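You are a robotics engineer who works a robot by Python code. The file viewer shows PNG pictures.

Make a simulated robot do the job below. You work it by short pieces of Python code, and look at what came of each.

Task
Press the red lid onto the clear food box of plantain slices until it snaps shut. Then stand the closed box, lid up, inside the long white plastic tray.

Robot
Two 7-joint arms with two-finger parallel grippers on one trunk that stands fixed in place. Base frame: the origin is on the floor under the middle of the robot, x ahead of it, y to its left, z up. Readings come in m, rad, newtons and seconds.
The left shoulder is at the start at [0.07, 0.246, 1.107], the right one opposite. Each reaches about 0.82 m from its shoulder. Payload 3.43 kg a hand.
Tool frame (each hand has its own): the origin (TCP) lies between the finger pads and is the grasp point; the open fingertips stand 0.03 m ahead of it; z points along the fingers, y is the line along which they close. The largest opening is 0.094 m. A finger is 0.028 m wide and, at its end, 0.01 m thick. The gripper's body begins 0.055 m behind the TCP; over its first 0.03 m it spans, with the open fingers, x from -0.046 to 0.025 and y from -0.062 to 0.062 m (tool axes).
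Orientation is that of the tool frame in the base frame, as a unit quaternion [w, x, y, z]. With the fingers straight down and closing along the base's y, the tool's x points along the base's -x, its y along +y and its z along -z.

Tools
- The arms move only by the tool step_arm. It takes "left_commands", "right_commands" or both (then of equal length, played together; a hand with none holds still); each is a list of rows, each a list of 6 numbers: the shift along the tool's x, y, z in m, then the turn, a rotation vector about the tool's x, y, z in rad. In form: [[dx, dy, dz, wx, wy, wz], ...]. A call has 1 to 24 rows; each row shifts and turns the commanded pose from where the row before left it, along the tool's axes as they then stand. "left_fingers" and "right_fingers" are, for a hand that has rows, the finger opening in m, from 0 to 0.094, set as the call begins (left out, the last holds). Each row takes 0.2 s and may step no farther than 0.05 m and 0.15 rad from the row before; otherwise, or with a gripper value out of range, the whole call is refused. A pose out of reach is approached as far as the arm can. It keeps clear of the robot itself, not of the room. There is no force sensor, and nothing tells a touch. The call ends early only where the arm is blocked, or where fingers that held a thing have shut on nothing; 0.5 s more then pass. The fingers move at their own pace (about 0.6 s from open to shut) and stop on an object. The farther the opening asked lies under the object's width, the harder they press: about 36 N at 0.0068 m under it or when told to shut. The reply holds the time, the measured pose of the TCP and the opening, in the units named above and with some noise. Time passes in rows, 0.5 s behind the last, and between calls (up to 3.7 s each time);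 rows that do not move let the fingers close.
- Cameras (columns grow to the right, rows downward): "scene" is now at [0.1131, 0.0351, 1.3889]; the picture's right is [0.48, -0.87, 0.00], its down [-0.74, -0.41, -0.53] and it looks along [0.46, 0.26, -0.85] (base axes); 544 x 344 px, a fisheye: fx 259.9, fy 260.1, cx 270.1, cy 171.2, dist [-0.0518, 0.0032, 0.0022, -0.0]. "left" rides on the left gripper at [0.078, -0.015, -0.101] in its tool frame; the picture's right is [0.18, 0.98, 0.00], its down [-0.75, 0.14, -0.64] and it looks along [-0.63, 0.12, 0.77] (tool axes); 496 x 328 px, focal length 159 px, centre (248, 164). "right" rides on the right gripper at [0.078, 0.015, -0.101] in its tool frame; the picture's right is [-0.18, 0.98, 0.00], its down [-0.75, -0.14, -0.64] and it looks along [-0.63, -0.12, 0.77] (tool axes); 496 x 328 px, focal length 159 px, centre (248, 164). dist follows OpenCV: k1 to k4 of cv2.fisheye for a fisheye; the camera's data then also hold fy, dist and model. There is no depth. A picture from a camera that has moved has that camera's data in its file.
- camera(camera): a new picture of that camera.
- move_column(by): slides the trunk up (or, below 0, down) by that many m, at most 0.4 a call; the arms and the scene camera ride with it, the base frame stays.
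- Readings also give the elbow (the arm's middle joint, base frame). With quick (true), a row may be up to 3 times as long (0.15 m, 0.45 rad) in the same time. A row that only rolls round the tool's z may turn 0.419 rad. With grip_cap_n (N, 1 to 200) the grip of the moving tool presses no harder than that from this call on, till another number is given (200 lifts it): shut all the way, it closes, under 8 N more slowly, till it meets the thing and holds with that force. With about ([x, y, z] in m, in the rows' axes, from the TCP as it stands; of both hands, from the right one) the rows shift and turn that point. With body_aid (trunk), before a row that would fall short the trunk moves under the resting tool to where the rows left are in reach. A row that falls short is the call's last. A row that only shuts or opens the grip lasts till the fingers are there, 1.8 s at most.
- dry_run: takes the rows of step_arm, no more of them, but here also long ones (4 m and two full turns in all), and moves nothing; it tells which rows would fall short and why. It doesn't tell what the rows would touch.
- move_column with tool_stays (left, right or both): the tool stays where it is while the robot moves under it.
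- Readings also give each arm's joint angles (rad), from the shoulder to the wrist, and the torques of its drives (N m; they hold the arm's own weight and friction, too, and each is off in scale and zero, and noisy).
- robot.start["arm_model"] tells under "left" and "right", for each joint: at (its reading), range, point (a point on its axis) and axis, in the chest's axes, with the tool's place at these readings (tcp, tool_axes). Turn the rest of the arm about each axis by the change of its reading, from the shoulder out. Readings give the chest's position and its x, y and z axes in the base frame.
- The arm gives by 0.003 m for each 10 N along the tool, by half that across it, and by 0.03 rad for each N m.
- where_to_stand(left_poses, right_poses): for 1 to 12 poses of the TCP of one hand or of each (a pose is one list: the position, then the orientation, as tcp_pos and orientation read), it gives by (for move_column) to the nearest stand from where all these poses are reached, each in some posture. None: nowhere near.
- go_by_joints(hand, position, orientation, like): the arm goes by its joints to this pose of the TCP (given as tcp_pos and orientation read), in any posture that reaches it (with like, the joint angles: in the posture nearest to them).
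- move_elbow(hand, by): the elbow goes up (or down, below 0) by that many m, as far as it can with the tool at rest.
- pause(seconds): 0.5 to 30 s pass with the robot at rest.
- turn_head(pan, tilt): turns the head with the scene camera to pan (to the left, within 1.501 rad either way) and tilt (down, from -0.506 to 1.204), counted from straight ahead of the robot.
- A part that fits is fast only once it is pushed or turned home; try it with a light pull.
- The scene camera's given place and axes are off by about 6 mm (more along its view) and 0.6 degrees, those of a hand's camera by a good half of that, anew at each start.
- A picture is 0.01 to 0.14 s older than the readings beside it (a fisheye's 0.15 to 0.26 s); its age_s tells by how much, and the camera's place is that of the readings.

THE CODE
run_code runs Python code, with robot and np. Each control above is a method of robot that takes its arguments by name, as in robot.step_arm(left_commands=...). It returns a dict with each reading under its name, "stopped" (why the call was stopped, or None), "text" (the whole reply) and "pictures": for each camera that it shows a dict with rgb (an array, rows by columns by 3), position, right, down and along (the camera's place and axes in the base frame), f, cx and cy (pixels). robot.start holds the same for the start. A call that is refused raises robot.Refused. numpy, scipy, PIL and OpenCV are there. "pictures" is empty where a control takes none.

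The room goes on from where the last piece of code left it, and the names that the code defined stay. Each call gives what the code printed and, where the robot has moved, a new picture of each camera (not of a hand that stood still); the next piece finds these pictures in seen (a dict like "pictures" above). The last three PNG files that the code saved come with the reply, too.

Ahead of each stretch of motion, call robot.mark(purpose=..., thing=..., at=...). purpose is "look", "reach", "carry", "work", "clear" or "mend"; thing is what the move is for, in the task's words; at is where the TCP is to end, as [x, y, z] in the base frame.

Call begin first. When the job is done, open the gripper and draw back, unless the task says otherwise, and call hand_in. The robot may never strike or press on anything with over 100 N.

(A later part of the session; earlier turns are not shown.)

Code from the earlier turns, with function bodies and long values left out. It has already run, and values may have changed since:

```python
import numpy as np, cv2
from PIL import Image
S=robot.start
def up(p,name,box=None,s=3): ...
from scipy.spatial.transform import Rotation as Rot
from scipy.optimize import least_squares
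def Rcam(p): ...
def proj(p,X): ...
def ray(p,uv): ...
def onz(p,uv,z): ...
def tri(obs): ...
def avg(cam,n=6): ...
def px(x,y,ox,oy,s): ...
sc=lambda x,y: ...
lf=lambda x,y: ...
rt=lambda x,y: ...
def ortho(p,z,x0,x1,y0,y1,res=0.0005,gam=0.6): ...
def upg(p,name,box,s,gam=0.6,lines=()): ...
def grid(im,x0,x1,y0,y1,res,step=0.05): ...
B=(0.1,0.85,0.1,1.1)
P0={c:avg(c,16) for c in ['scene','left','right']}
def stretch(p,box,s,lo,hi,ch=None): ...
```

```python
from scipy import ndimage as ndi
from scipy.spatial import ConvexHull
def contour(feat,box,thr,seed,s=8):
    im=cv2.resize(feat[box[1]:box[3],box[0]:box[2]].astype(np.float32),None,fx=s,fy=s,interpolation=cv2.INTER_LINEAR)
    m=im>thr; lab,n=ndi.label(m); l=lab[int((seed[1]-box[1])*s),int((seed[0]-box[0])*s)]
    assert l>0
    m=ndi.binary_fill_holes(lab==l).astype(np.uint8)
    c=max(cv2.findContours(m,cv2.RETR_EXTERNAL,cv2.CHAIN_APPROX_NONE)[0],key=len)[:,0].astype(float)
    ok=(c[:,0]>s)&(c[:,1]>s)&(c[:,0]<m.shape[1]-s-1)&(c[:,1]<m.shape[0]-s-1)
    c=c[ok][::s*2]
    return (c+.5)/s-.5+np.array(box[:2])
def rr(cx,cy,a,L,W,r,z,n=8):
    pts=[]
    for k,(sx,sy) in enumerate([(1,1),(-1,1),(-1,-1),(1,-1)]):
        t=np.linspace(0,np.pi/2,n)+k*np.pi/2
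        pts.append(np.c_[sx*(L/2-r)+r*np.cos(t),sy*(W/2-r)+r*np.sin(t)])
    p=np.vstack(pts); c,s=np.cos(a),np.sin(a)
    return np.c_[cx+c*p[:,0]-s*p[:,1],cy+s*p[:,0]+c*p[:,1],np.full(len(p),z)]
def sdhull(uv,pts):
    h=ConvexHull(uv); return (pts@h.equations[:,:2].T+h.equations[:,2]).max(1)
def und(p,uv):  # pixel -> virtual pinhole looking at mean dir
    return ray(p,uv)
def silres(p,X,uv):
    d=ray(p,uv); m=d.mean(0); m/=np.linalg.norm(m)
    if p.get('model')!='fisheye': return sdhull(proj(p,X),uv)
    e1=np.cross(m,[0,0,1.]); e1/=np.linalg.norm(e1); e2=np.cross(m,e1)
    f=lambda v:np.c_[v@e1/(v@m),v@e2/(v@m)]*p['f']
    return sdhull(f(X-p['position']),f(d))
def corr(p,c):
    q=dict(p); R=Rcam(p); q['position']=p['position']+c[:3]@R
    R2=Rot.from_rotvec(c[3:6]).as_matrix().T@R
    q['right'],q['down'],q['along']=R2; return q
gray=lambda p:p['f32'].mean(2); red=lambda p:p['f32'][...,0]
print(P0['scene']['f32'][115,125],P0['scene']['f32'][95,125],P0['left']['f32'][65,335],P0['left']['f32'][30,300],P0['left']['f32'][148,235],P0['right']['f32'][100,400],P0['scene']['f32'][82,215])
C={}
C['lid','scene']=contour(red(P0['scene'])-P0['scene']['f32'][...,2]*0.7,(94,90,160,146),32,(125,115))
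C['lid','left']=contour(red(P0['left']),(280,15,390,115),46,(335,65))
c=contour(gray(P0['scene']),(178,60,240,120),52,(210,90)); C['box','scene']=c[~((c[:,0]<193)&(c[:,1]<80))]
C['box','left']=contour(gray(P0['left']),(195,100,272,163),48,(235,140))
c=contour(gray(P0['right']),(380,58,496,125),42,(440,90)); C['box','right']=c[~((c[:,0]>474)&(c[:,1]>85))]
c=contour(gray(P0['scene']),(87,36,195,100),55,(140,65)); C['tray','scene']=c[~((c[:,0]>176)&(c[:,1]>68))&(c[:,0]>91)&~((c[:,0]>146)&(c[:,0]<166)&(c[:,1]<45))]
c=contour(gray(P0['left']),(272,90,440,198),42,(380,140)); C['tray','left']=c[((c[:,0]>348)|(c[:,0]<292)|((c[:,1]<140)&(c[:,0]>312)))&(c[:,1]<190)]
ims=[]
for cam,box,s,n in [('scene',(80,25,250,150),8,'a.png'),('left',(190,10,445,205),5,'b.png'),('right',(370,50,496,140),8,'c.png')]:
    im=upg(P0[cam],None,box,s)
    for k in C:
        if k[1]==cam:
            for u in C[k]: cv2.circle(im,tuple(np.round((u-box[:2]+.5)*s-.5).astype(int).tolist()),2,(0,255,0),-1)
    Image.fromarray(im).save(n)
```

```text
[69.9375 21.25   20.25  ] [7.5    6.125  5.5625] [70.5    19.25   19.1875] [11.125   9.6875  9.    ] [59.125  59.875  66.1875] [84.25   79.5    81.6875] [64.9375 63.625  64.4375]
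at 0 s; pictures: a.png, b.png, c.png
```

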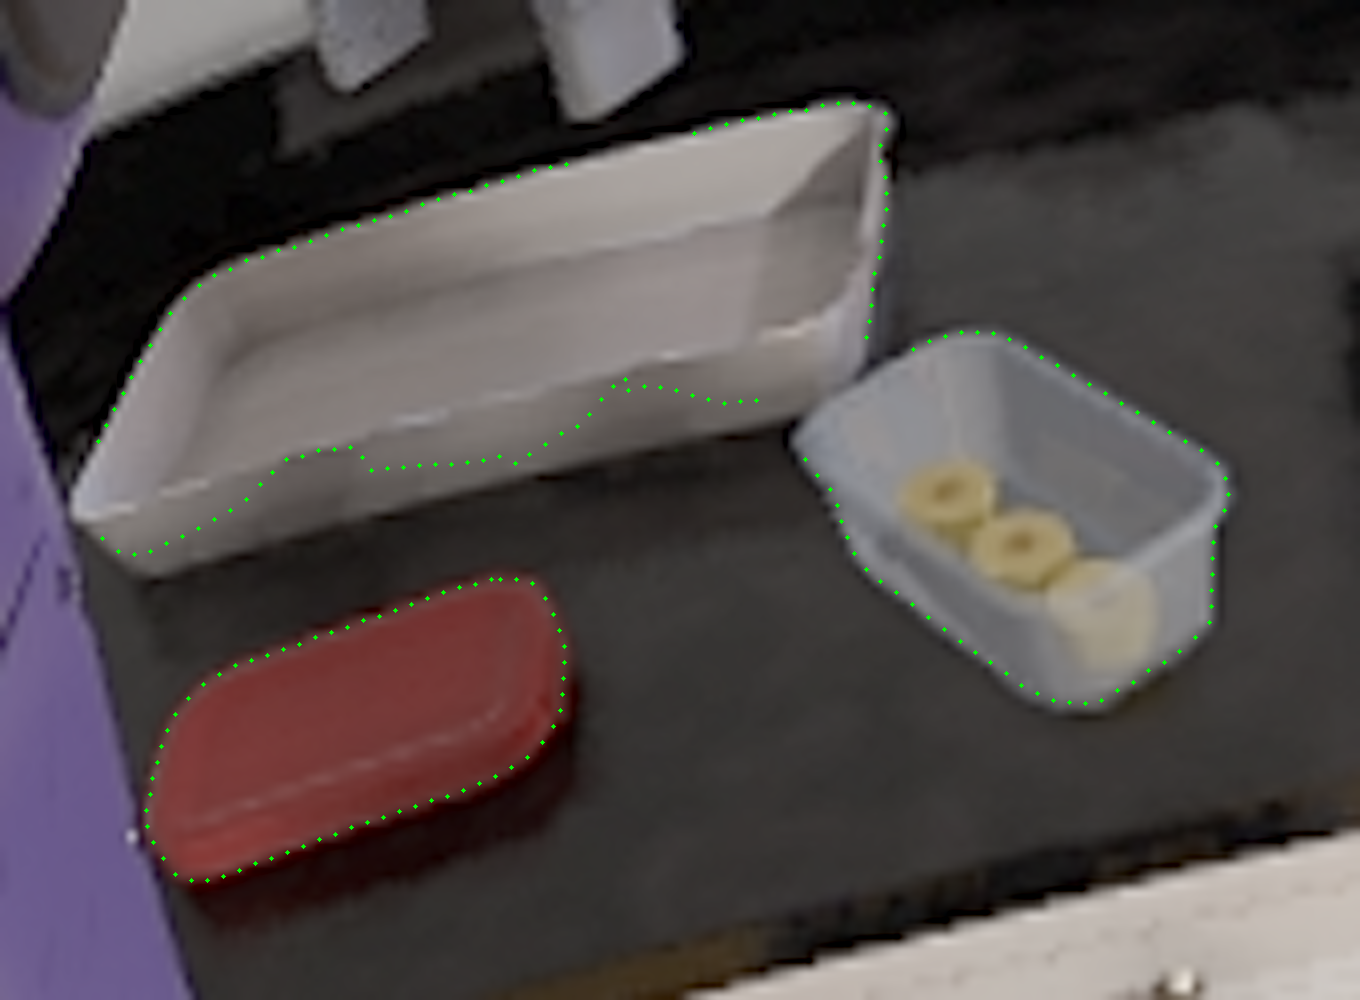

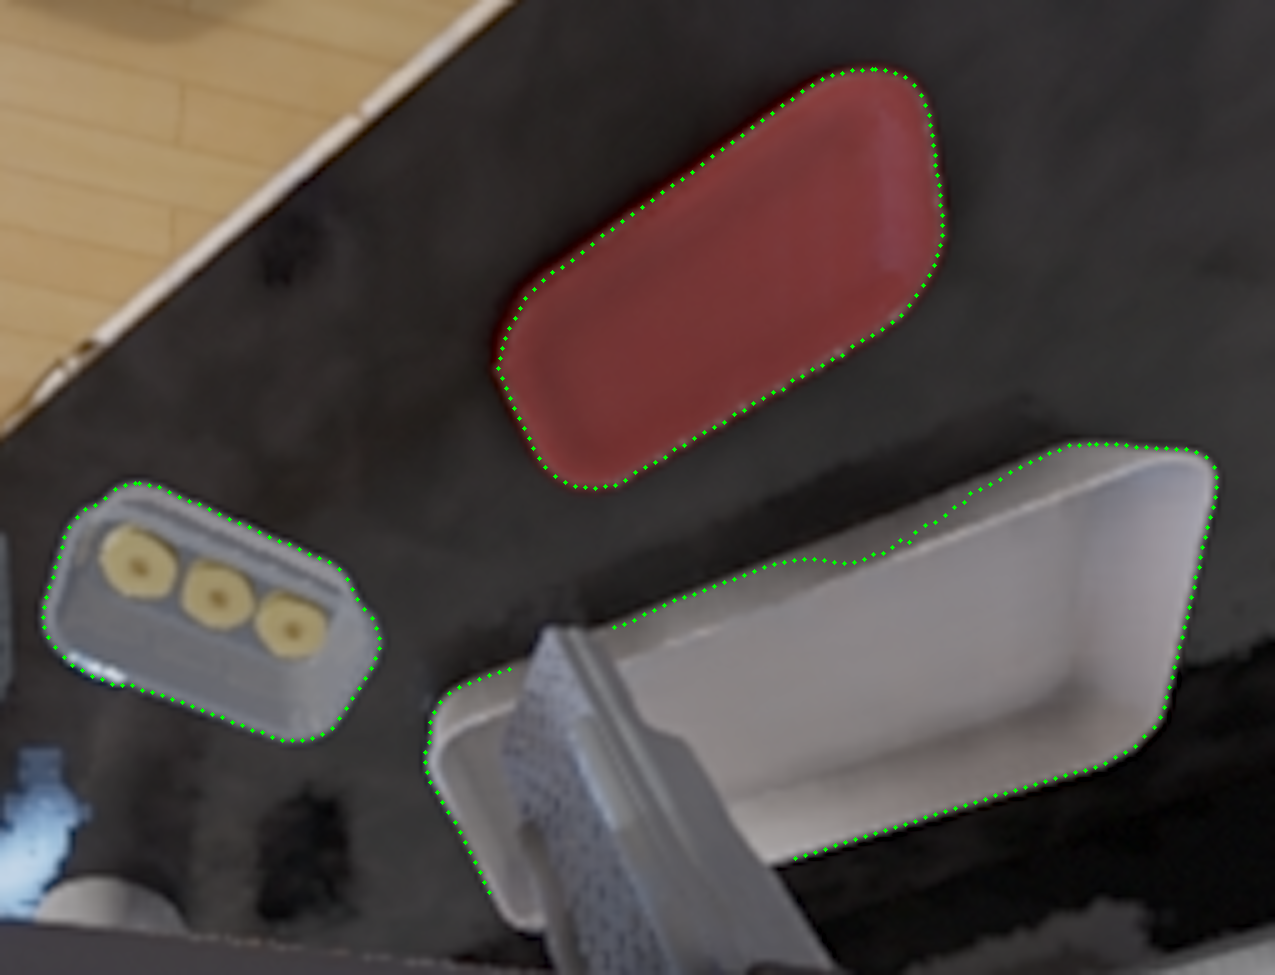

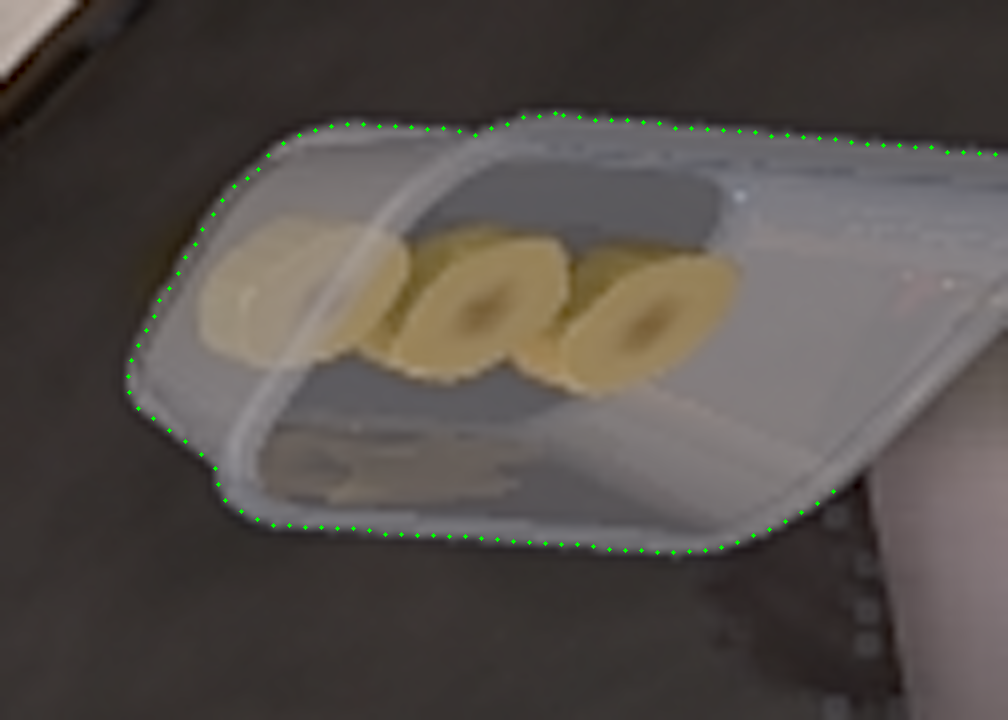

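```python
c=contour(gray(P0['scene']),(87,36,195,100),55,(140,65)); c1=c[~((c[:,0]>176)&(c[:,1]>68))&(c[:,0]>91)&~((c[:,0]>146)&(c[:,0]<166)&(c[:,1]<45))&(c[:,1]<88-(c[:,0]-90)*0.24)]
c=contour(gray(P0['scene']),(93,60,175,100),27,(140,65)); c2=c[(c[:,1]>92-(c[:,0]-90)*0.24)]
C['tray','scene']=np.vstack([c1,c2])
c=contour(gray(P0['left']),(272,90,440,198),30,(380,140)); C['tray','left']=c[((c[:,0]>352)|(c[:,0]<290)|((c[:,1]<138)&(c[:,0]>314)))&(c[:,1]<188)]
cams=['scene','left','right']
par=dict(z0=.915,lx=.325,ly=.64,la=-0.78,lL=.18,lW=.11,lr=.028,lh=.018,
 bx=.50,by=.44,ba=1.35,bL=.17,bW=.10,br=.025,bh=.065,bL0=.14,bW0=.075,br0=.018,fl=.005,
 tx=.52,ty=.76,ta=-0.92,tL=.37,tW=.2,tr=.025,th=.06,tL0=.34,tW0=.17,tr0=.02)
names=list(par)
def models(d):
    z=d['z0']
    lid=[np.vstack([rr(d['lx'],d['ly'],d['la'],d['lL'],d['lW'],d['lr'],z+h) for h in(0,d['lh'])])]
    b=(d['bx'],d['by'],d['ba'])
    box=[np.vstack([rr(*b,d['bL'],d['bW'],d['br'],z+d['bh']-h) for h in(0,.004)]),
         np.vstack([rr(*b,d['bL']-2*d['fl'],d['bW']-2*d['fl'],d['br']-d['fl'],z+d['bh']),rr(*b,d['bL0'],d['bW0'],d['br0'],z+.001)])]
    t=(d['tx'],d['ty'],d['ta'])
    tray=[np.vstack([rr(*t,d['tL'],d['tW'],d['tr'],z+d['th']),rr(*t,d['tL0'],d['tW0'],d['tr0'],z+.001)])]
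    return dict(lid=lid,box=box,tray=tray)
pts=[[('scene',px(770,517,70,0,6)),('left',px(849,574,192,98,15)),('right',px(724,543,330,0,6))],
     [('scene',px(827,557,70,0,6)),('left',px(625,477,192,98,15)),('right',px(602,533,330,0,6))]]
sig={'scene':np.array([.004,.004,.007,.007,.007,.007]),'left':np.array([.002,.002,.004,.004,.004,.004])}; sig['right']=sig['left']
def fun(v):
    d=dict(zip(names,v)); n=len(names); cc={c:v[n+6*i:n+6*i+6] for i,c in enumerate(cams)}
    Q={c:corr(P0[c],cc[c]) for c in cams}; M=models(d); r=[]
    for (o,c),uv in C.items(): r.append(np.min([silres(Q[c],X,uv) for X in M[o]],0)/0.8)
    for i,ob in enumerate(pts):
        X=v[n+18+3*i:n+21+3*i]
        for c,uv in ob: r.append((proj(Q[c],X)[0]-uv)/0.3)
    for c in cams: r.append(cc[c]/sig[c])
    return np.concatenate(r)
v0=np.r_[list(par.values()),np.zeros(18),.512,.486,.935,.5,.44,.935]
res=least_squares(fun,v0,x_scale=0.01,loss='soft_l1')
sd=np.sqrt(np.diag(np.linalg.pinv(res.jac.T@res.jac)))
D=dict(zip(names,res.x))
for k,a,b in zip(names,res.x,sd): print(k,round(a,4),round(b,4))
n=len(names); CC={c:res.x[n+6*i:n+6*i+6] for i,c in enumerate(cams)}; print(CC,res.x[n+18:],np.std(res.fun))
M=models(D)
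L=[X[i:i+32] for o in M for X in M[o] for i in (0,32)]
for cam,box,s,nm in [('scene',(80,25,250,150),8,'a.png'),('left',(190,10,445,205),5,'b.png'),('right',(370,50,496,140),8,'c.png')]:
    upg(corr(P0[cam],CC[cam]),nm,box,s,lines=L)
```

```text
z0 0.9273 0.0067
lx 0.3256 0.0042
ly 0.6301 0.0041
la -0.7633 0.0069
lL 0.1687 0.002
lW 0.0964 0.0014
lr 0.0307 0.0012
lh 0.0158 0.0012
bx 0.4991 0.0051
by 0.441 0.0026
ba 1.3175 0.0055
bL 0.16 0.002
bW 0.089 0.001
br 0.0254 0.0015
bh 0.0531 0.0012
bL0 0.1487 0.0027
bW0 0.0744 0.0013
br0 0.0253 0.0019
fl 0.0053 0.0017
tx 0.5099 0.0059
ty 0.7611 0.0064
ta -0.9153 0.0053
tL 0.3695 0.0053
tW 0.1985 0.0037
tr 0.0342 0.0031
th 0.0501 0.0027
tL0 0.3493 0.0058
tW0 0.166 0.0066
tr0 0.0163 0.0046
{'scene': array([ 0.0007,  0.0042, -0.0014,  0.0093,  0.0053, -0.0015]), 'left': array([-0.0001, -0.0018,  0.0057,  0.0025, -0.0015, -0.    ]), 'right': array([ 0.001 ,  0.0036, -0.006 , -0.0008,  0.0028,  0.0018])} [0.5102 0.4835 0.9421 0.499  0.4407 0.9411] 0.5732325905999517
at 0 s; pictures: a.png, b.png, c.png
```

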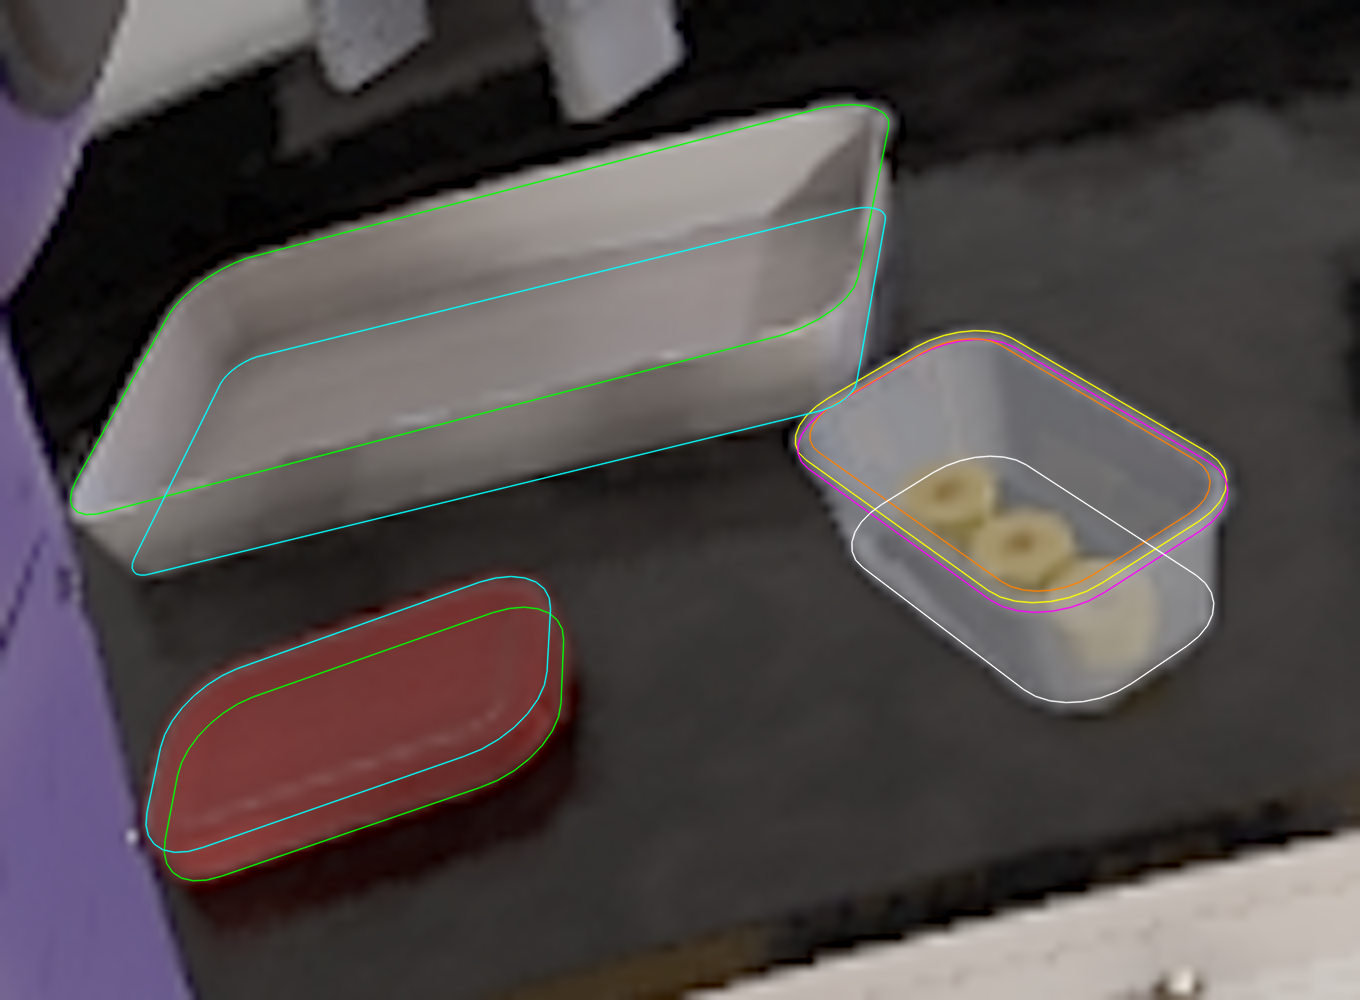

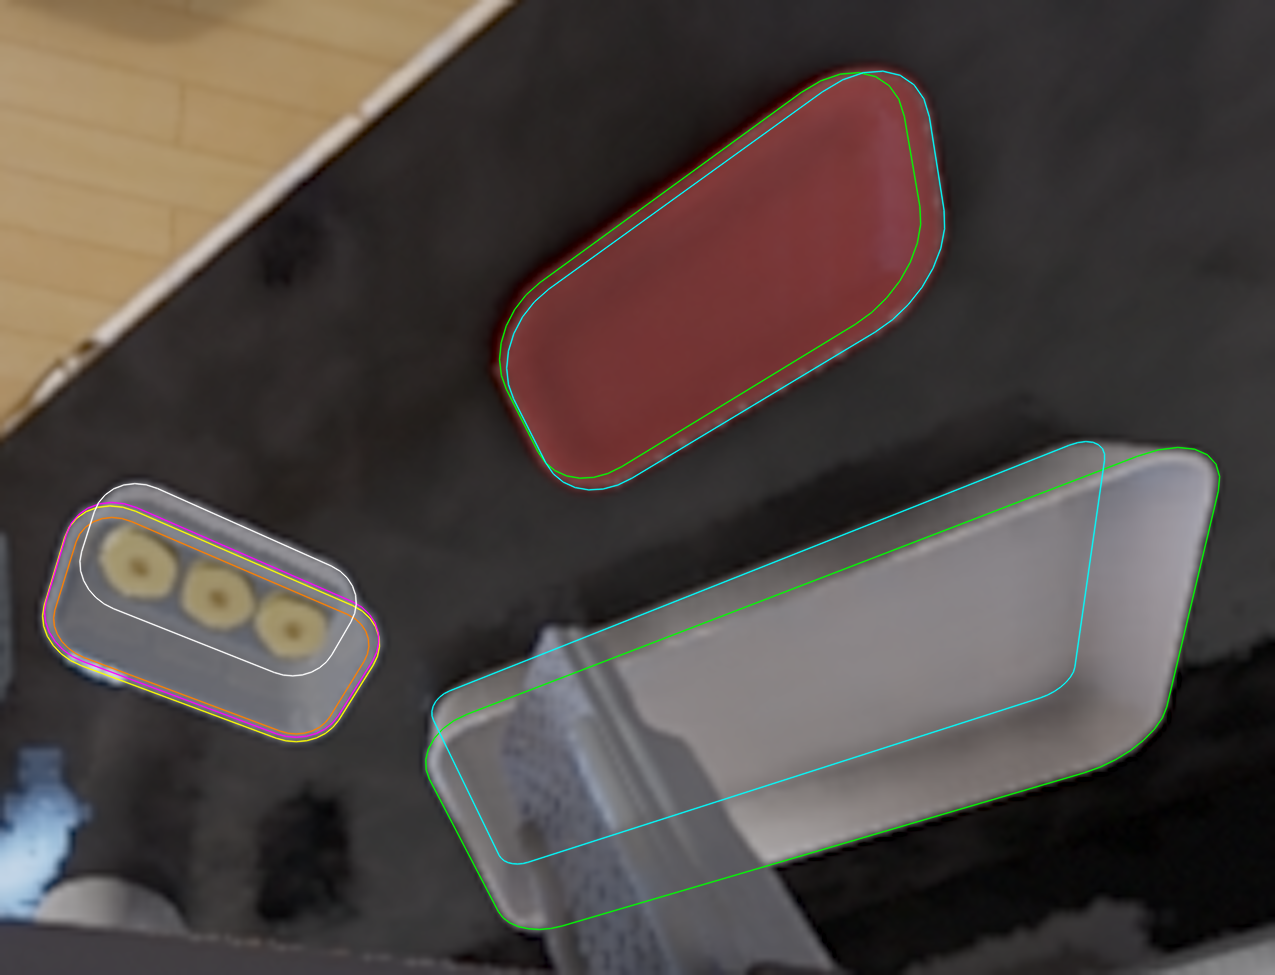

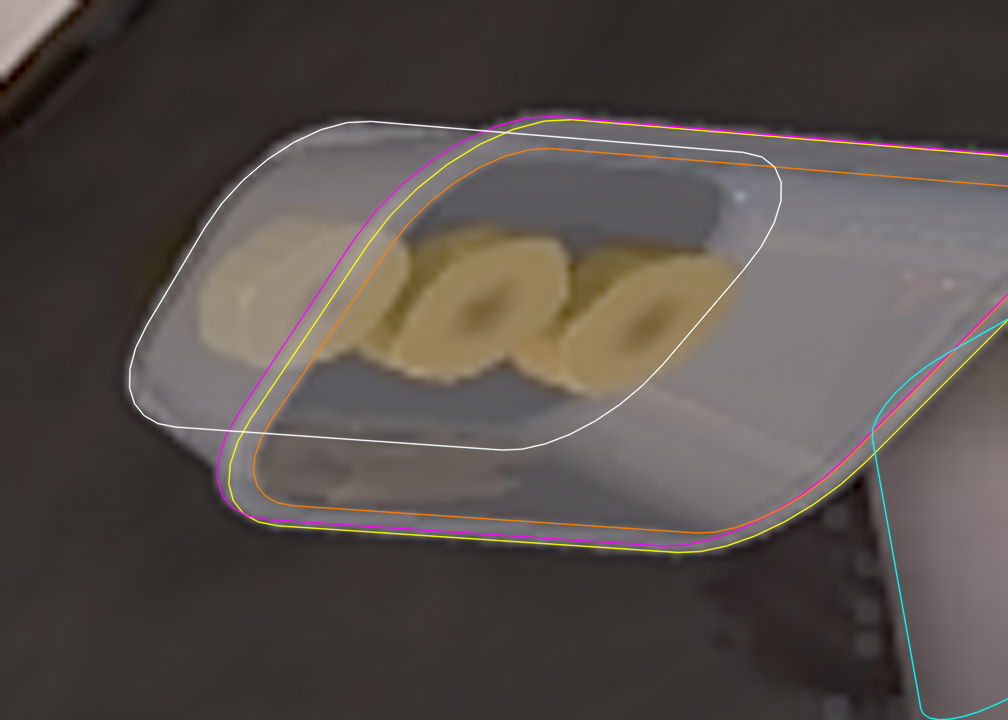

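```python
from scipy.spatial.transform import Slerp
def q2R(q): return Rot.from_quat([q[1],q[2],q[3],q[0]])
def R2q(R): q=R.as_quat(); return [q[3],q[0],q[1],q[2]]
def Rh(yaw,pitch=90,roll=0):
    # heading yaw (deg), pitch below the horizontal (90 = straight down), roll about tool z
    return Rot.from_euler('z',yaw,degrees=True)*Rot.from_euler('y',90+pitch,degrees=True)*Rot.from_euler('z',roll,degrees=True)
cur={h:(np.array(S[h+'_tcp_pos']),q2R(S[h+'_orientation'])) for h in('left','right')}
def rows_of(start,poses):
    p,R=start; out=[]
    for p2,R2 in poses:
        out.append(np.r_[R.inv().apply(p2-p),(R.inv()*R2).as_rotvec()].tolist()); p,R=p2,R2
    return out
def seg(a,b,dl=0.035,da=0.12,n=None):
    (p,R),(p2,R2)=a,b; p2=np.array(p2,float)
    rv=(R.inv()*R2).as_rotvec()
    n=n or max(1,int(np.ceil(max(np.linalg.norm(p2-p)/dl,np.linalg.norm(rv)/da))))
    return [(p+(p2-p)*t,R*Rot.from_rotvec(rv*t)) for t in np.arange(1,n+1)/n]
def dry(poses,hand='left'):
    r=robot.dry_run(**{hand+'_commands':rows_of(cur[hand],[(np.array(p,float),R) for p,R in poses])}); print(r['text']); return r
print(Rh(0).as_matrix())
r=dry([([.3256,.63,1.04],Rh(-43.7)),([.3256,.63,.96],Rh(-43.7)),([.3256,.63,1.05],Rh(-43.7)),([.5,.44,1.05],Rh(-104.5)),([.5,.44,1.0],Rh(-104.5)),([.5,.44,1.08],Rh(-104.5)),([.48,.78,1.08],Rh(-52.4)),([.48,.78,1.0],Rh(-52.4))])
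print(r.keys())
```

```text
[[-1.  0.  0.]
 [ 0.  1.  0.]
 [-0.  0. -1.]]
left hand would fall short: row 7, 8 (row 7: the arm is stretched; short by 0.094 m and 0.244 rad; no clear posture reaches the last pose from here; with body_aid the robot looks for a place from which the rows are in reach)
dict_keys(['stopped', 'text', 'left hand would fall short', 'pictures'])
at 0 s; pictures: scene
```

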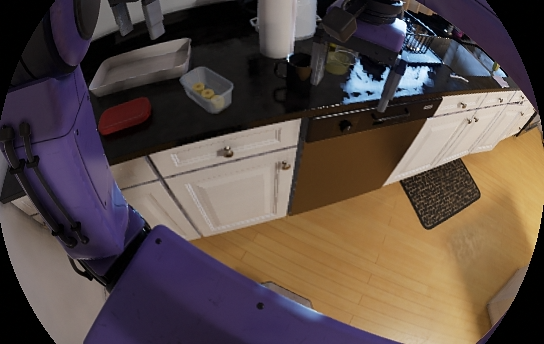

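```python
AM=S['arm_model']
def fk(q,hand='left',chest=np.array(S['chest position']),full=False):
    m=AM[hand]; R=np.eye(3); t=np.zeros(3); P=[];A=[]
    for i in range(7):
        a=np.array(m['axis'][i]); a=a/np.linalg.norm(a); p=np.array(m['point'][i])
        P.append(R@p+t+chest); A.append(R@a)
        Ri=cv2.Rodrigues(a*(q[i]-m['at'][i]))[0]
        t=t+R@(p-Ri@p); R=R@Ri
    tcp=R@np.array(m['tcp'])+t+chest; Rt=R@np.array(m['tool_axes']).T
    return (tcp,Rt,np.array(P),np.array(A)) if full else (tcp,Rt)
def ik(p,R,q0,hand='left',dz=0,it=60):
    q=np.array(q0,float); rg=np.array(AM[hand]['range']); ch=np.array(S['chest position'])+[0,0,dz]; Rm=R.as_matrix()
    for i in range(it):
        t,Rt,P,A=fk(q,hand,ch,True)
        e=np.r_[np.array(p)-t,0.3*cv2.Rodrigues(Rm@Rt.T)[0].ravel()]
        if np.linalg.norm(e)<2e-4: break
        J=np.vstack([np.cross(A,t-P).T,0.3*A.T])
        dq=J.T@np.linalg.solve(J@J.T+1e-4*np.eye(6),e)
        blk=((q<=rg[:,0]+1e-6)&(dq<0))|((q>=rg[:,1]-1e-6)&(dq>0))
        if blk.any():
            J[:,blk]=0; dq=J.T@np.linalg.solve(J@J.T+1e-4*np.eye(6),e)
        dq*=min(1,0.4/np.abs(dq).max()); q=np.clip(q+dq,rg[:,0],rg[:,1])
    return q,np.linalg.norm(e),P
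def sols(p,R,hand='left',dz=0,n=40):
    rg=np.array(AM[hand]['range']); out=[]; rs=np.random.RandomState(0)
    for i in range(n):
        q,e,P=ik(p,R,rs.uniform(rg[:,0],rg[:,1]),hand,dz)
        if e<1e-3: out.append((min((q-rg[:,0]).min(),(rg[:,1]-q).min()),q,P[3],P[5]))
    return sorted(out,key=lambda a:-a[0])
def follow(poses,q,start,hand='left',dz=0):
    for ps in poses:
        worst=0
        for p,R in seg(start,ps,0.02,0.08):
            q,e,P=ik(p,R,q,hand,dz); worst=max(worst,e)
        start=(np.array(ps[0],float),ps[1]); print(np.round(q,2),'err %.4f'%worst,'elbow',np.round(P[3],2),'wrist',np.round(P[5],2))
    return q
follow([([.3256,.63,1.04],Rh(-43.7)),([.3256,.63,.96],Rh(-43.7)),([.3256,.63,1.05],Rh(-43.7)),([.5,.44,1.05],Rh(-104.5)),([.5,.44,1.0],Rh(-104.5)),([.5,.44,1.08],Rh(-104.5)),([.48,.78,1.08],Rh(-52.4)),([.48,.74,1.0],Rh(-52.4))],S['left_joint angles'],cur['left'])
print()
follow([([.3256,.63,1.04],Rh(46.3)),([.3256,.63,.96],Rh(46.3)),([.3256,.63,1.05],Rh(136.3)),([.5,.44,1.05],Rh(75.5)),([.485,.385,.96],Rh(75.5,30)),([.485,.385,1.04],Rh(75.5,30)),([.5,.76,1.04],Rh(110,30)),([.5,.76,.96],Rh(110,30))],S['left_joint angles'],cur['left']);
upg(P0['scene'],'a.png',(0,0,544,344),3,gam=0.6);
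```

```text
[ 2.87  0.35 -0.94  1.6   0.38 -1.29 -1.4 ] err 0.0000 elbow [0.16 0.37 1.36] wrist [0.33 0.63 1.23]
[ 2.78  0.45 -0.91  1.67  0.32 -1.05 -1.49] err 0.0000 elbow [0.18 0.39 1.34] wrist [0.33 0.63 1.15]
[ 2.88  0.35 -0.95  1.59  0.39 -1.32 -1.39] err 0.0000 elbow [0.15 0.37 1.36] wrist [0.33 0.63 1.24]
[ 2.73  0.25 -0.33  1.54  0.28 -1.35 -1.8 ] err 0.0000 elbow [0.2  0.33 1.35] wrist [0.5  0.44 1.24]
[ 2.67  0.27 -0.32  1.59  0.23 -1.19 -1.86] err 0.0000 elbow [0.22 0.33 1.34] wrist [0.5  0.44 1.19]
[ 2.77  0.24 -0.33  1.49  0.32 -1.45 -1.77] err 0.0000 elbow [0.2  0.32 1.36] wrist [0.5  0.44 1.27]
[ 2.35  0.9  -0.28  0.43  0.22 -1.86 -1.26] err 0.0722 elbow [0.24 0.48 1.15] wrist [0.41 0.75 1.25]
[ 2.14  0.87 -0.21  0.43  0.32 -1.78 -1.23] err 0.0617 elbow [0.25 0.47 1.12] wrist [0.46 0.73 1.19]

[ 2.59  0.2  -1.13  1.6   0.84 -1.37 -0.09] err 0.0000 elbow [0.22 0.33 1.34] wrist [0.33 0.63 1.23]
[ 2.49  0.27 -1.06  1.67  0.84 -1.15 -0.22] err 0.0000 elbow [0.24 0.35 1.32] wrist [0.33 0.63 1.15]
[ 2.42  0.12 -1.27  1.59  1.12 -1.51  1.39] err 0.0001 elbow [0.26 0.31 1.32] wrist [0.33 0.63 1.24]
[ 2.43 -0.22 -0.85  1.54  1.13 -1.53  0.91] err 0.0000 elbow [0.27 0.2  1.31] wrist [0.5  0.44 1.24]
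[ 2.53 -0.4  -0.14  2.04 -0.92 -0.83  2.65] err 0.0000 elbow [0.25 0.14 1.31] wrist [0.44 0.23 1.05]
[ 2.76 -0.32 -0.09  2.05 -0.82 -0.95  2.44] err 0.0000 elbow [0.2  0.16 1.35] wrist [0.44 0.23 1.13]
[ 2.06  0.52 -0.43  0.71 -0.57 -1.35  2.04] err 0.0001 elbow [0.3 0.4 1.2] wrist [0.56 0.61 1.13]
[ 1.89  0.53 -0.4   0.69 -0.58 -1.26  2.12] err 0.0000 elbow [0.31 0.4  1.16] wrist [0.56 0.61 1.05]
at 0 s; pictures: a.png
```

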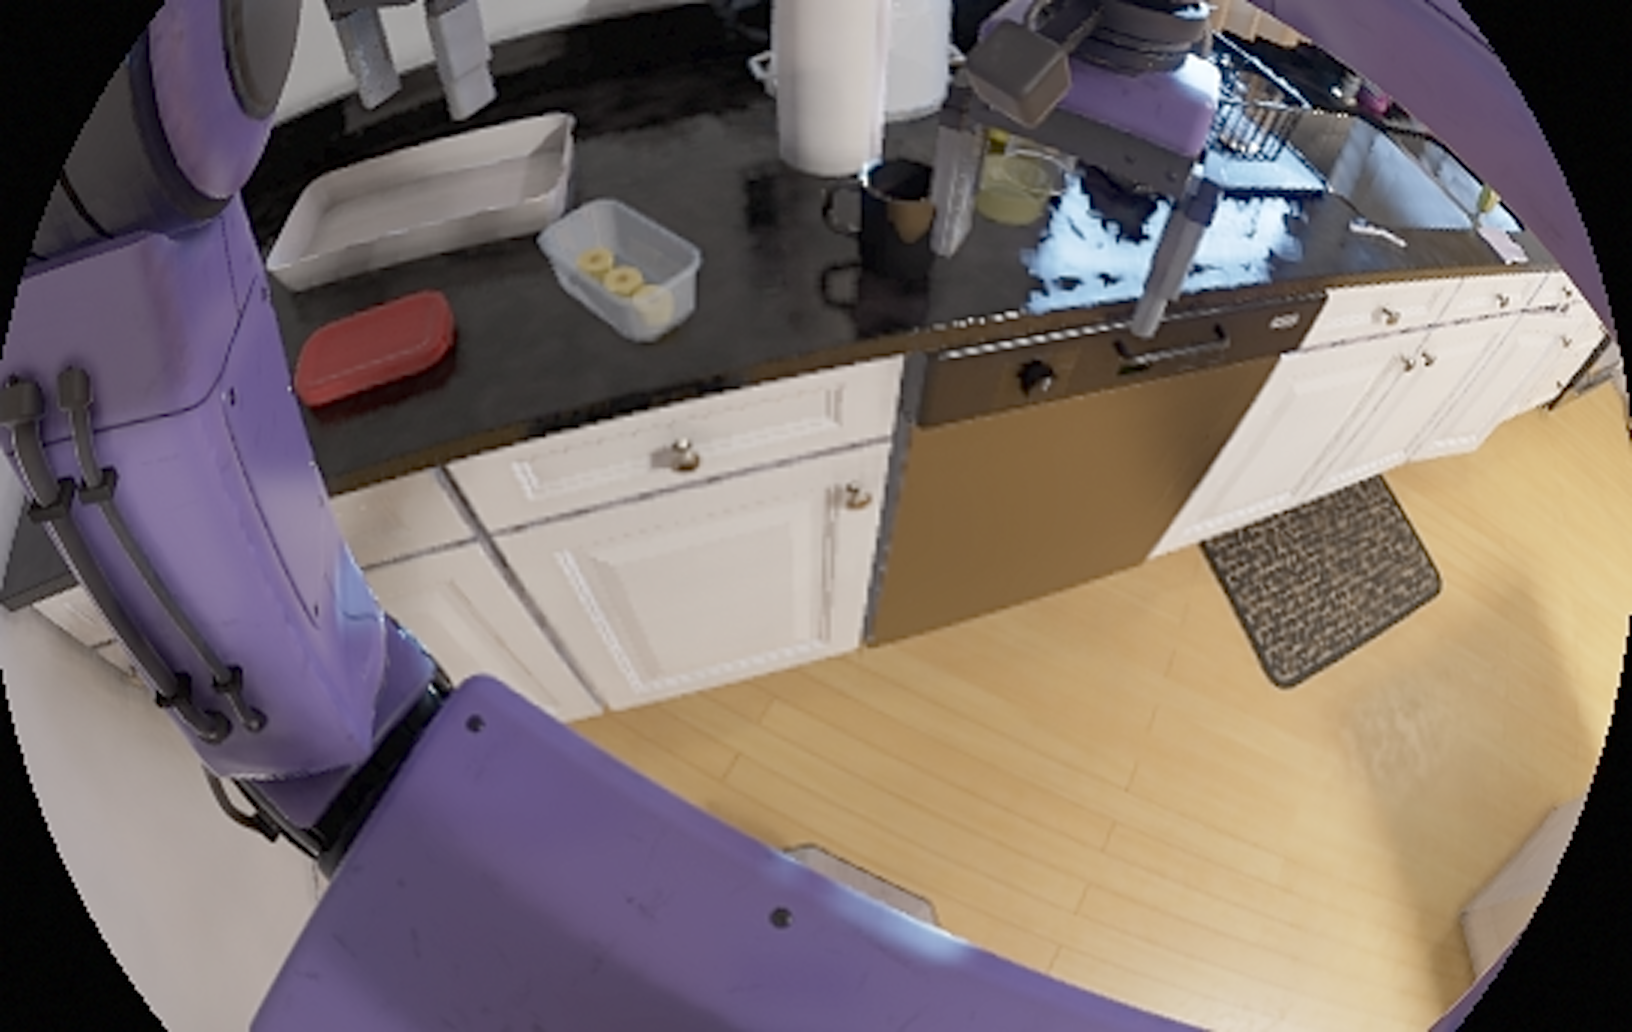

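```python
last={}
def go(poses,fingers=None,hand='left',show=True,**kw):
    global last
    poses=[(np.array(p,float),R) for p,R in poses]
    for i in range(0,len(poses),24):
        ch=poses[i:i+24]
        a={hand+'_commands':rows_of(cur[hand],ch)}
        if fingers is not None: a[hand+'_fingers']=fingers
        r=robot.step_arm(**a,**kw); last=r
        p=np.array(r[hand+'_tcp_pos']); R=q2R(r[hand+'_orientation'])
        ep=p-ch[-1][0]; er=(R*ch[-1][1].inv()).as_rotvec()
        if show: print('t',r['time'],'pos',p,'err',ep,'rot',er,'w',r[hand+'_width'],'stopped',r['stopped'],'\n  q',r[hand+'_joint angles'],'tq',r[hand+'_joint torques'],'chest',r['chest position'])
        cur[hand]=ch[-1]
        if r['stopped']:
            cur[hand]=(p,R); print(r['text']); return r
    return r
robot.mark(purpose='reach',thing='red lid',at=[.346,.652,1.03])
r=go(seg(cur['left'],([.36,.55,1.11],Rh(22))))
P1=avg('left',8); R1=last
r=go(seg(cur['left'],([.346,.652,1.03],Rh(46.3))))
P2=avg('left',8); R2=last
upg(P1,'a.png',(0,0,496,328),3); upg(P2,'b.png',(0,0,496,328),3);
```

```text
t 1.8 pos [0.36   0.5507 1.1105] err [0.     0.0007 0.0005] rot [ 0.0008 -0.0039 -0.0017] w 0.0938 stopped None 
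  q [2.698, -0.045, -1.058, 1.674, 0.878, -1.546, -0.291] tq [9.34, -4.85, -3.8, -5.17, 0.02, 0.01, -0.04] chest [-0.0005, 0.0001, 1.1076]
t 3.3 pos [0.3467 0.6508 1.0302] err [ 0.0007 -0.0012  0.0002] rot [-0.0003 -0.0045 -0.0007] w 0.0938 stopped None 
  q [2.494, 0.26, -1.134, 1.47, 0.929, -1.422, -0.082] tq [9.47, -7.38, -4.49, -4.76, -0.01, -0.01, -0.05] chest [-0.0005, -0.0001, 1.1072]
at 3 s; pictures: scene, left, a.png, b.png
```

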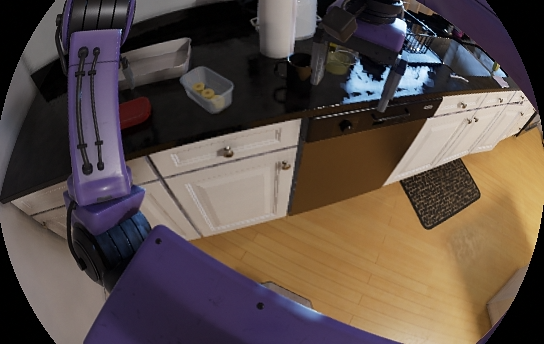

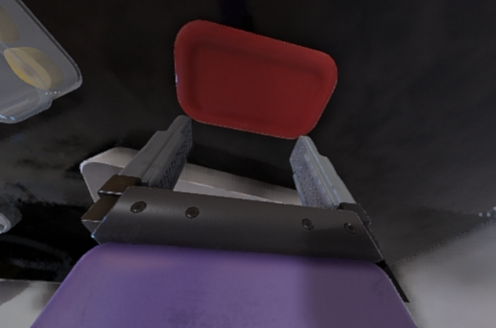

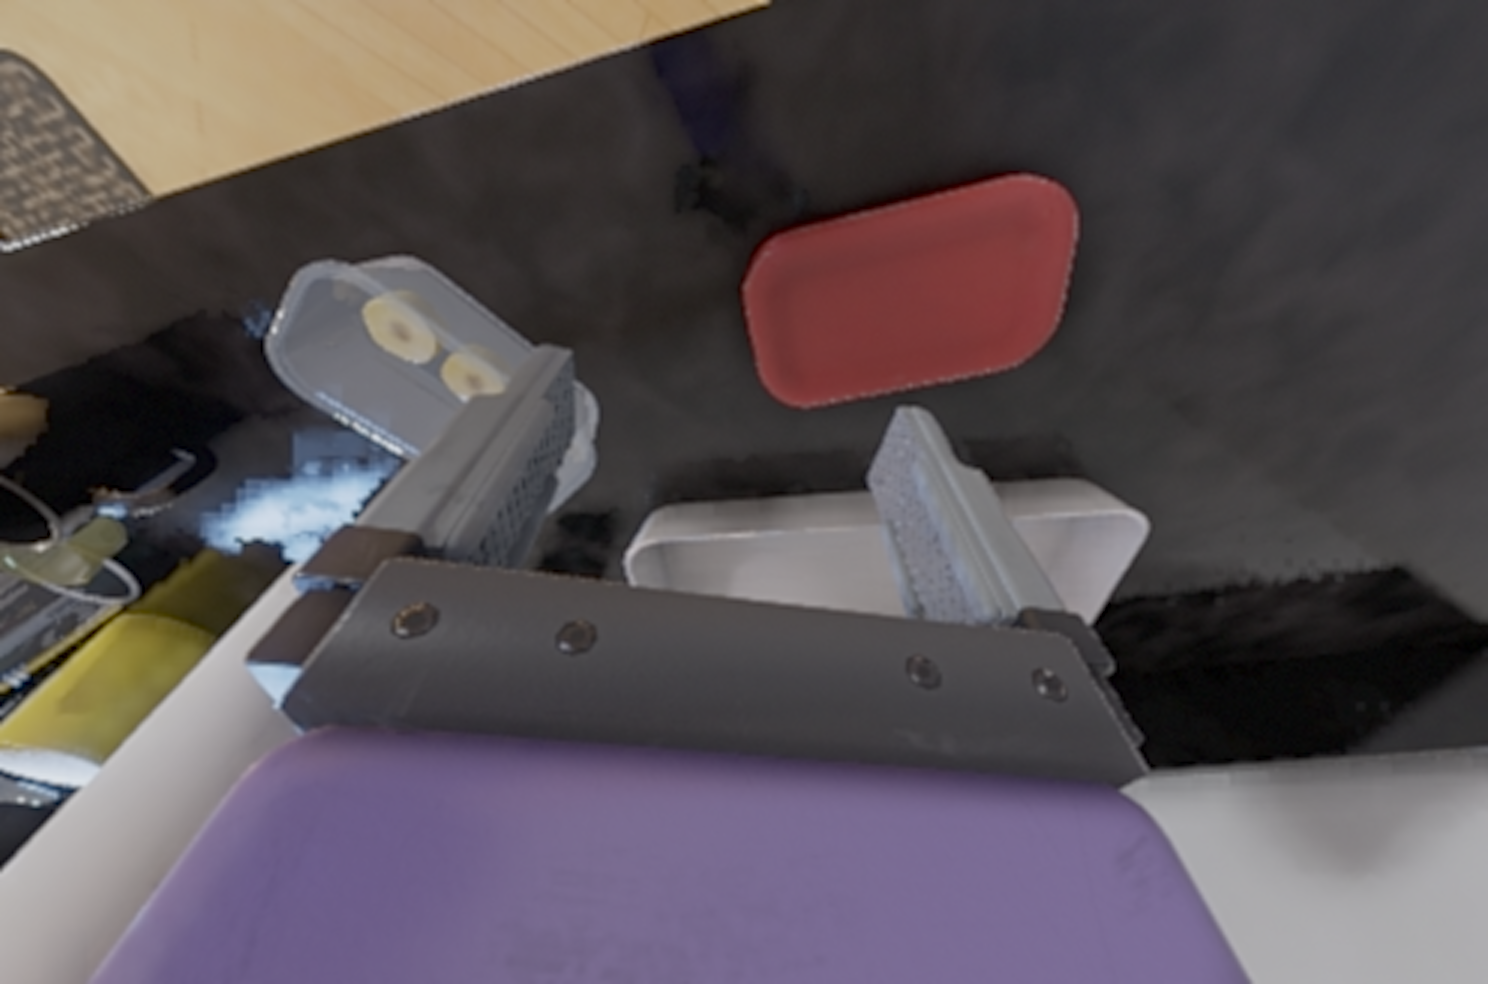

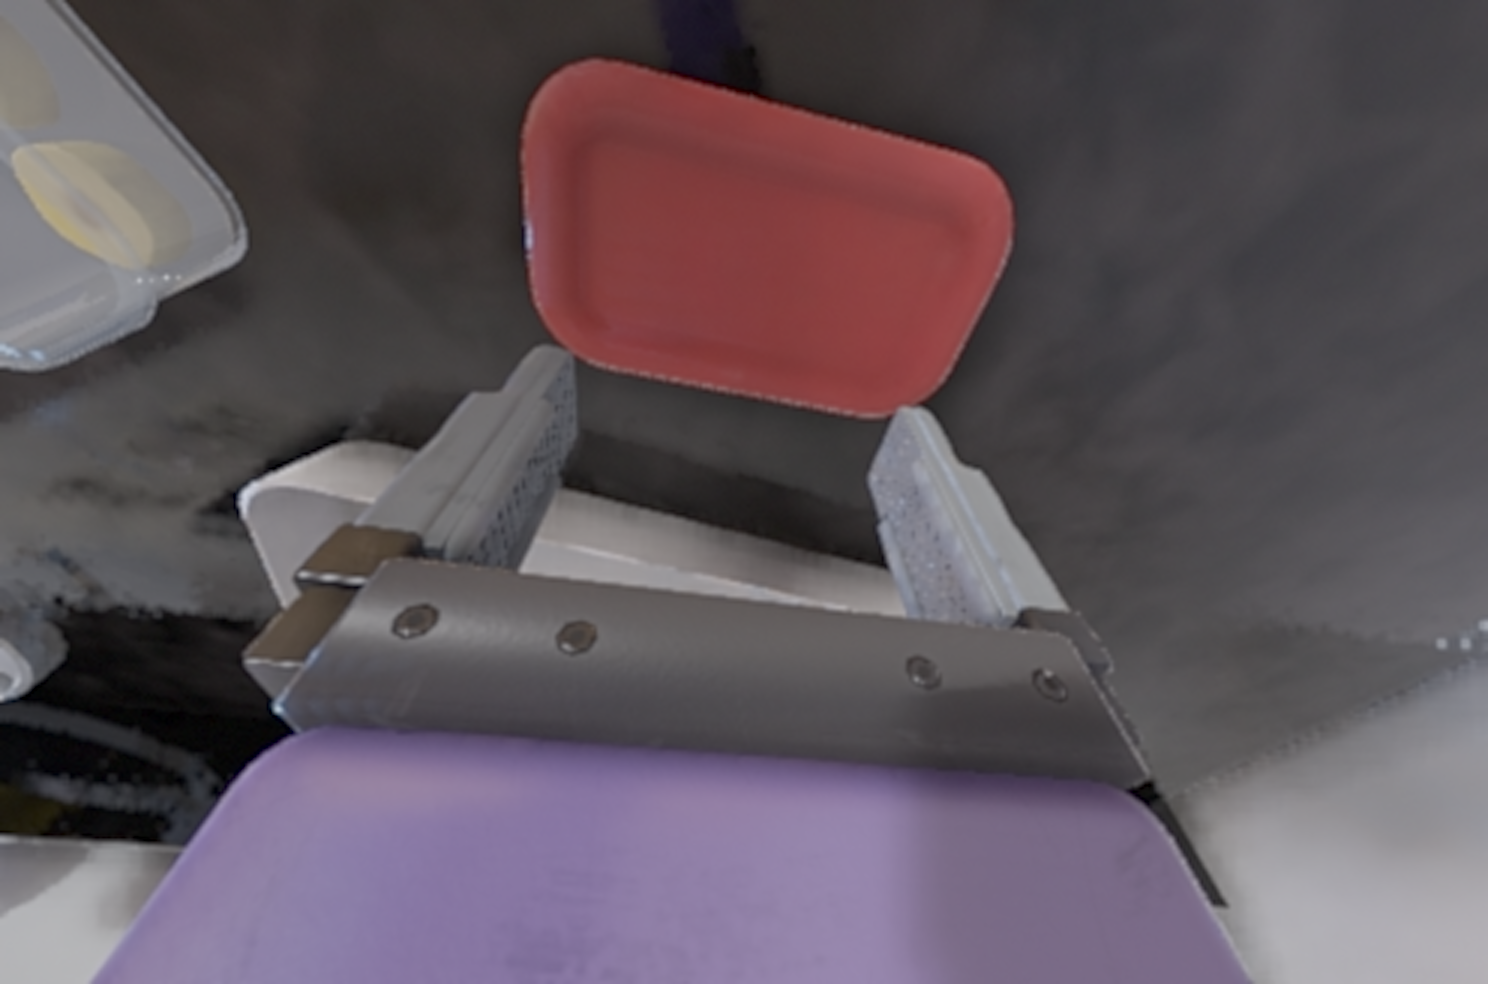

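```python
P2=avg('left',20)
V={'scene':('scene',P0['scene']),'left':('left',P0['left']),'right':('right',P0['right']),'l1':('left',P1),'l2':('left',P2)}
def redc(p,box,seed):
    f=p['f32'][...,0]; g=p['f32'][...,1]
    m=(f-g)>25; lab,n=ndi.label(m); m=lab==lab[seed[1],seed[0]]
    ins=ndi.binary_erosion(m,iterations=2)&~ndi.binary_erosion(m,iterations=4); out=ndi.binary_dilation(m,iterations=4)&~ndi.binary_dilation(m,iterations=2)
    sm=lambda w:ndi.gaussian_filter(f*w,3)/np.maximum(ndi.gaussian_filter(w*1.0,3),1e-6)
    a,b=sm(ins),sm(out); t=(f-b)/np.maximum(a-b,5); t[~ndi.binary_dilation(m,iterations=3)]=0; t[ndi.binary_erosion(m,iterations=3)]=1
    return contour(t,box,0.55,seed)
C['lid','left']=redc(P0['left'],(280,15,390,115),(335,65))
C['lid','l1']=redc(P1,(240,50,370,142),(300,95))
c=redc(P2,(165,10,345,146),(250,80)); C['lid','l2']=c[~((c[:,0]<196)&(c[:,1]>108))&~((c[:,0]>293)&(c[:,1]>130))]
c=contour(gray(P1),(82,78,178,155),52,(125,125)); C['box','l1']=c[(c[:,0]<172)&(c[:,1]<130)&~((c[:,0]<95)&(c[:,1]<116))]
c=contour(gray(P2),(0,0,95,130),58,(30,40)); C['box','l2']=c
c=contour(gray(P1),(205,152,390,200),48,(260,185)); C['tray','l1']=c[((c[:,0]<285)|(c[:,0]>336))&(c[:,1]<192)]
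c=contour(gray(P2),(72,140,136,200),50,(105,170)); C['tray','l2']=c[(c[:,0]<132)&(c[:,1]<195)]
pts[1].append(('l1',px(478,381,0,0,3))); pts[0].append(('l2',px(87,210,0,0,3)))
pts.append([('left',px(391,385,192,98,15)),('l1',px(400,331,0,0,3))])
def fitall(v0=None):
    views=list(V); n=len(names); npt=len(pts)
    def camsof(v):
        cc={c:v[n+6*i:n+6*i+6] for i,c in enumerate(cams)}
        o=n+18+3*npt; vv={w:v[o+6*i:o+6*i+6] for i,w in enumerate(views)}
        return cc,vv,{w:corr(V[w][1],cc[V[w][0]]+vv[w]) for w in views}
    def fun(v):
        d=dict(zip(names,v)); cc,vv,Q=camsof(v); M=models(d); r=[]
        for (o,c),uv in C.items(): r.append(np.min([silres(Q[c],X,uv) for X in M[o]],0)/(0.6 if o=='lid' else 1.3))
        for i,ob in enumerate(pts):
            X=v[n+18+3*i:n+21+3*i]
            for c,uv in ob: r.append((proj(Q[c],X)[0]-uv)/0.4)
        for c in cams: r.append(cc[c]/sig[c])
        for w in views: r.append(vv[w]/np.array([.0004]*3+[.0012]*3))
        return np.concatenate(r)
    v0=np.r_[[D[k] for k in names],np.zeros(18),np.concatenate([tri([(V[c][1],uv) for c,uv in ob])[0] for ob in pts]),np.zeros(6*len(views))]
    res=least_squares(fun,v0,x_scale=0.01,loss='soft_l1',f_scale=1.5,max_nfev=30)
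    sd=np.sqrt(np.diag(np.linalg.pinv(res.jac.T@res.jac)))
    print(', '.join('%s %.4f±%.4f'%t for t in zip(names,res.x,sd)))
    cc,vv,Q=camsof(res.x); print(cc,vv,res.x[n+18:n+18+3*npt],np.std(res.fun))
    return dict(zip(names,res.x)),cc,Q
D,CC,Q=fitall()
M=models(D); L=[X[i:i+32] for o in M for X in M[o] for i in (0,32)]
upg(Q['l1'],'a.png',(70,40,400,220),4,lines=L); upg(Q['l2'],'b.png',(0,0,360,220),4,lines=L)
Image.fromarray(stretch(P2,(165,10,345,146),7,70,125,0)).save('c.png')
```

```text
z0 0.9242±0.0036, lx 0.3234±0.0018, ly 0.6299±0.0018, la -0.7766±0.0057, lL 0.1686±0.0009, lW 0.0977±0.0005, lr 0.0303±0.0003, lh 0.0146±0.0007, bx 0.4986±0.0024, by 0.4409±0.0020, ba 1.3205±0.0061, bL 0.1608±0.0009, bW 0.0893±0.0008, br 0.0244±0.0012, bh 0.0537±0.0007, bL0 0.1459±0.0011, bW0 0.0753±0.0012, br0 0.0236±0.0011, fl 0.0061±0.0019, tx 0.5308±0.0061, ty 0.7910±0.0057, ta -0.8968±0.0068, tL 0.3919±0.0319, tW 0.1996±0.0190, tr -0.0001±0.0158, th 0.0246±0.0016, tL0 0.3782±0.0196, tW0 0.2330±0.0138, tr0 0.0354±0.0146
{'scene': array([-0.0052, -0.0002, -0.0088, -0.0025,  0.0169, -0.0041]), 'left': array([ 0.0048, -0.0083,  0.0028, -0.0096, -0.0133, -0.0108]), 'right': array([ 0.0004,  0.0017, -0.005 , -0.001 ,  0.002 ,  0.0018])} {'scene': array([-0.    , -0.    , -0.    , -0.0001,  0.0003, -0.0001]), 'left': array([ 0.0002, -0.    , -0.0003, -0.0002,  0.0032,  0.0026]), 'right': array([ 0.    ,  0.0001, -0.    , -0.0001,  0.0002,  0.0002]), 'l1': array([-0.0002,  0.0005,  0.0006,  0.0006, -0.001 , -0.0003]), 'l2': array([ 0.0001, -0.0007, -0.0002, -0.0009, -0.0016, -0.0038])} [0.5101 0.484  0.9389 0.4989 0.4416 0.9369 0.4865 0.3985 0.9419] 2.3301617805377455
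at 3 s; pictures: a.png, b.png, c.png
```

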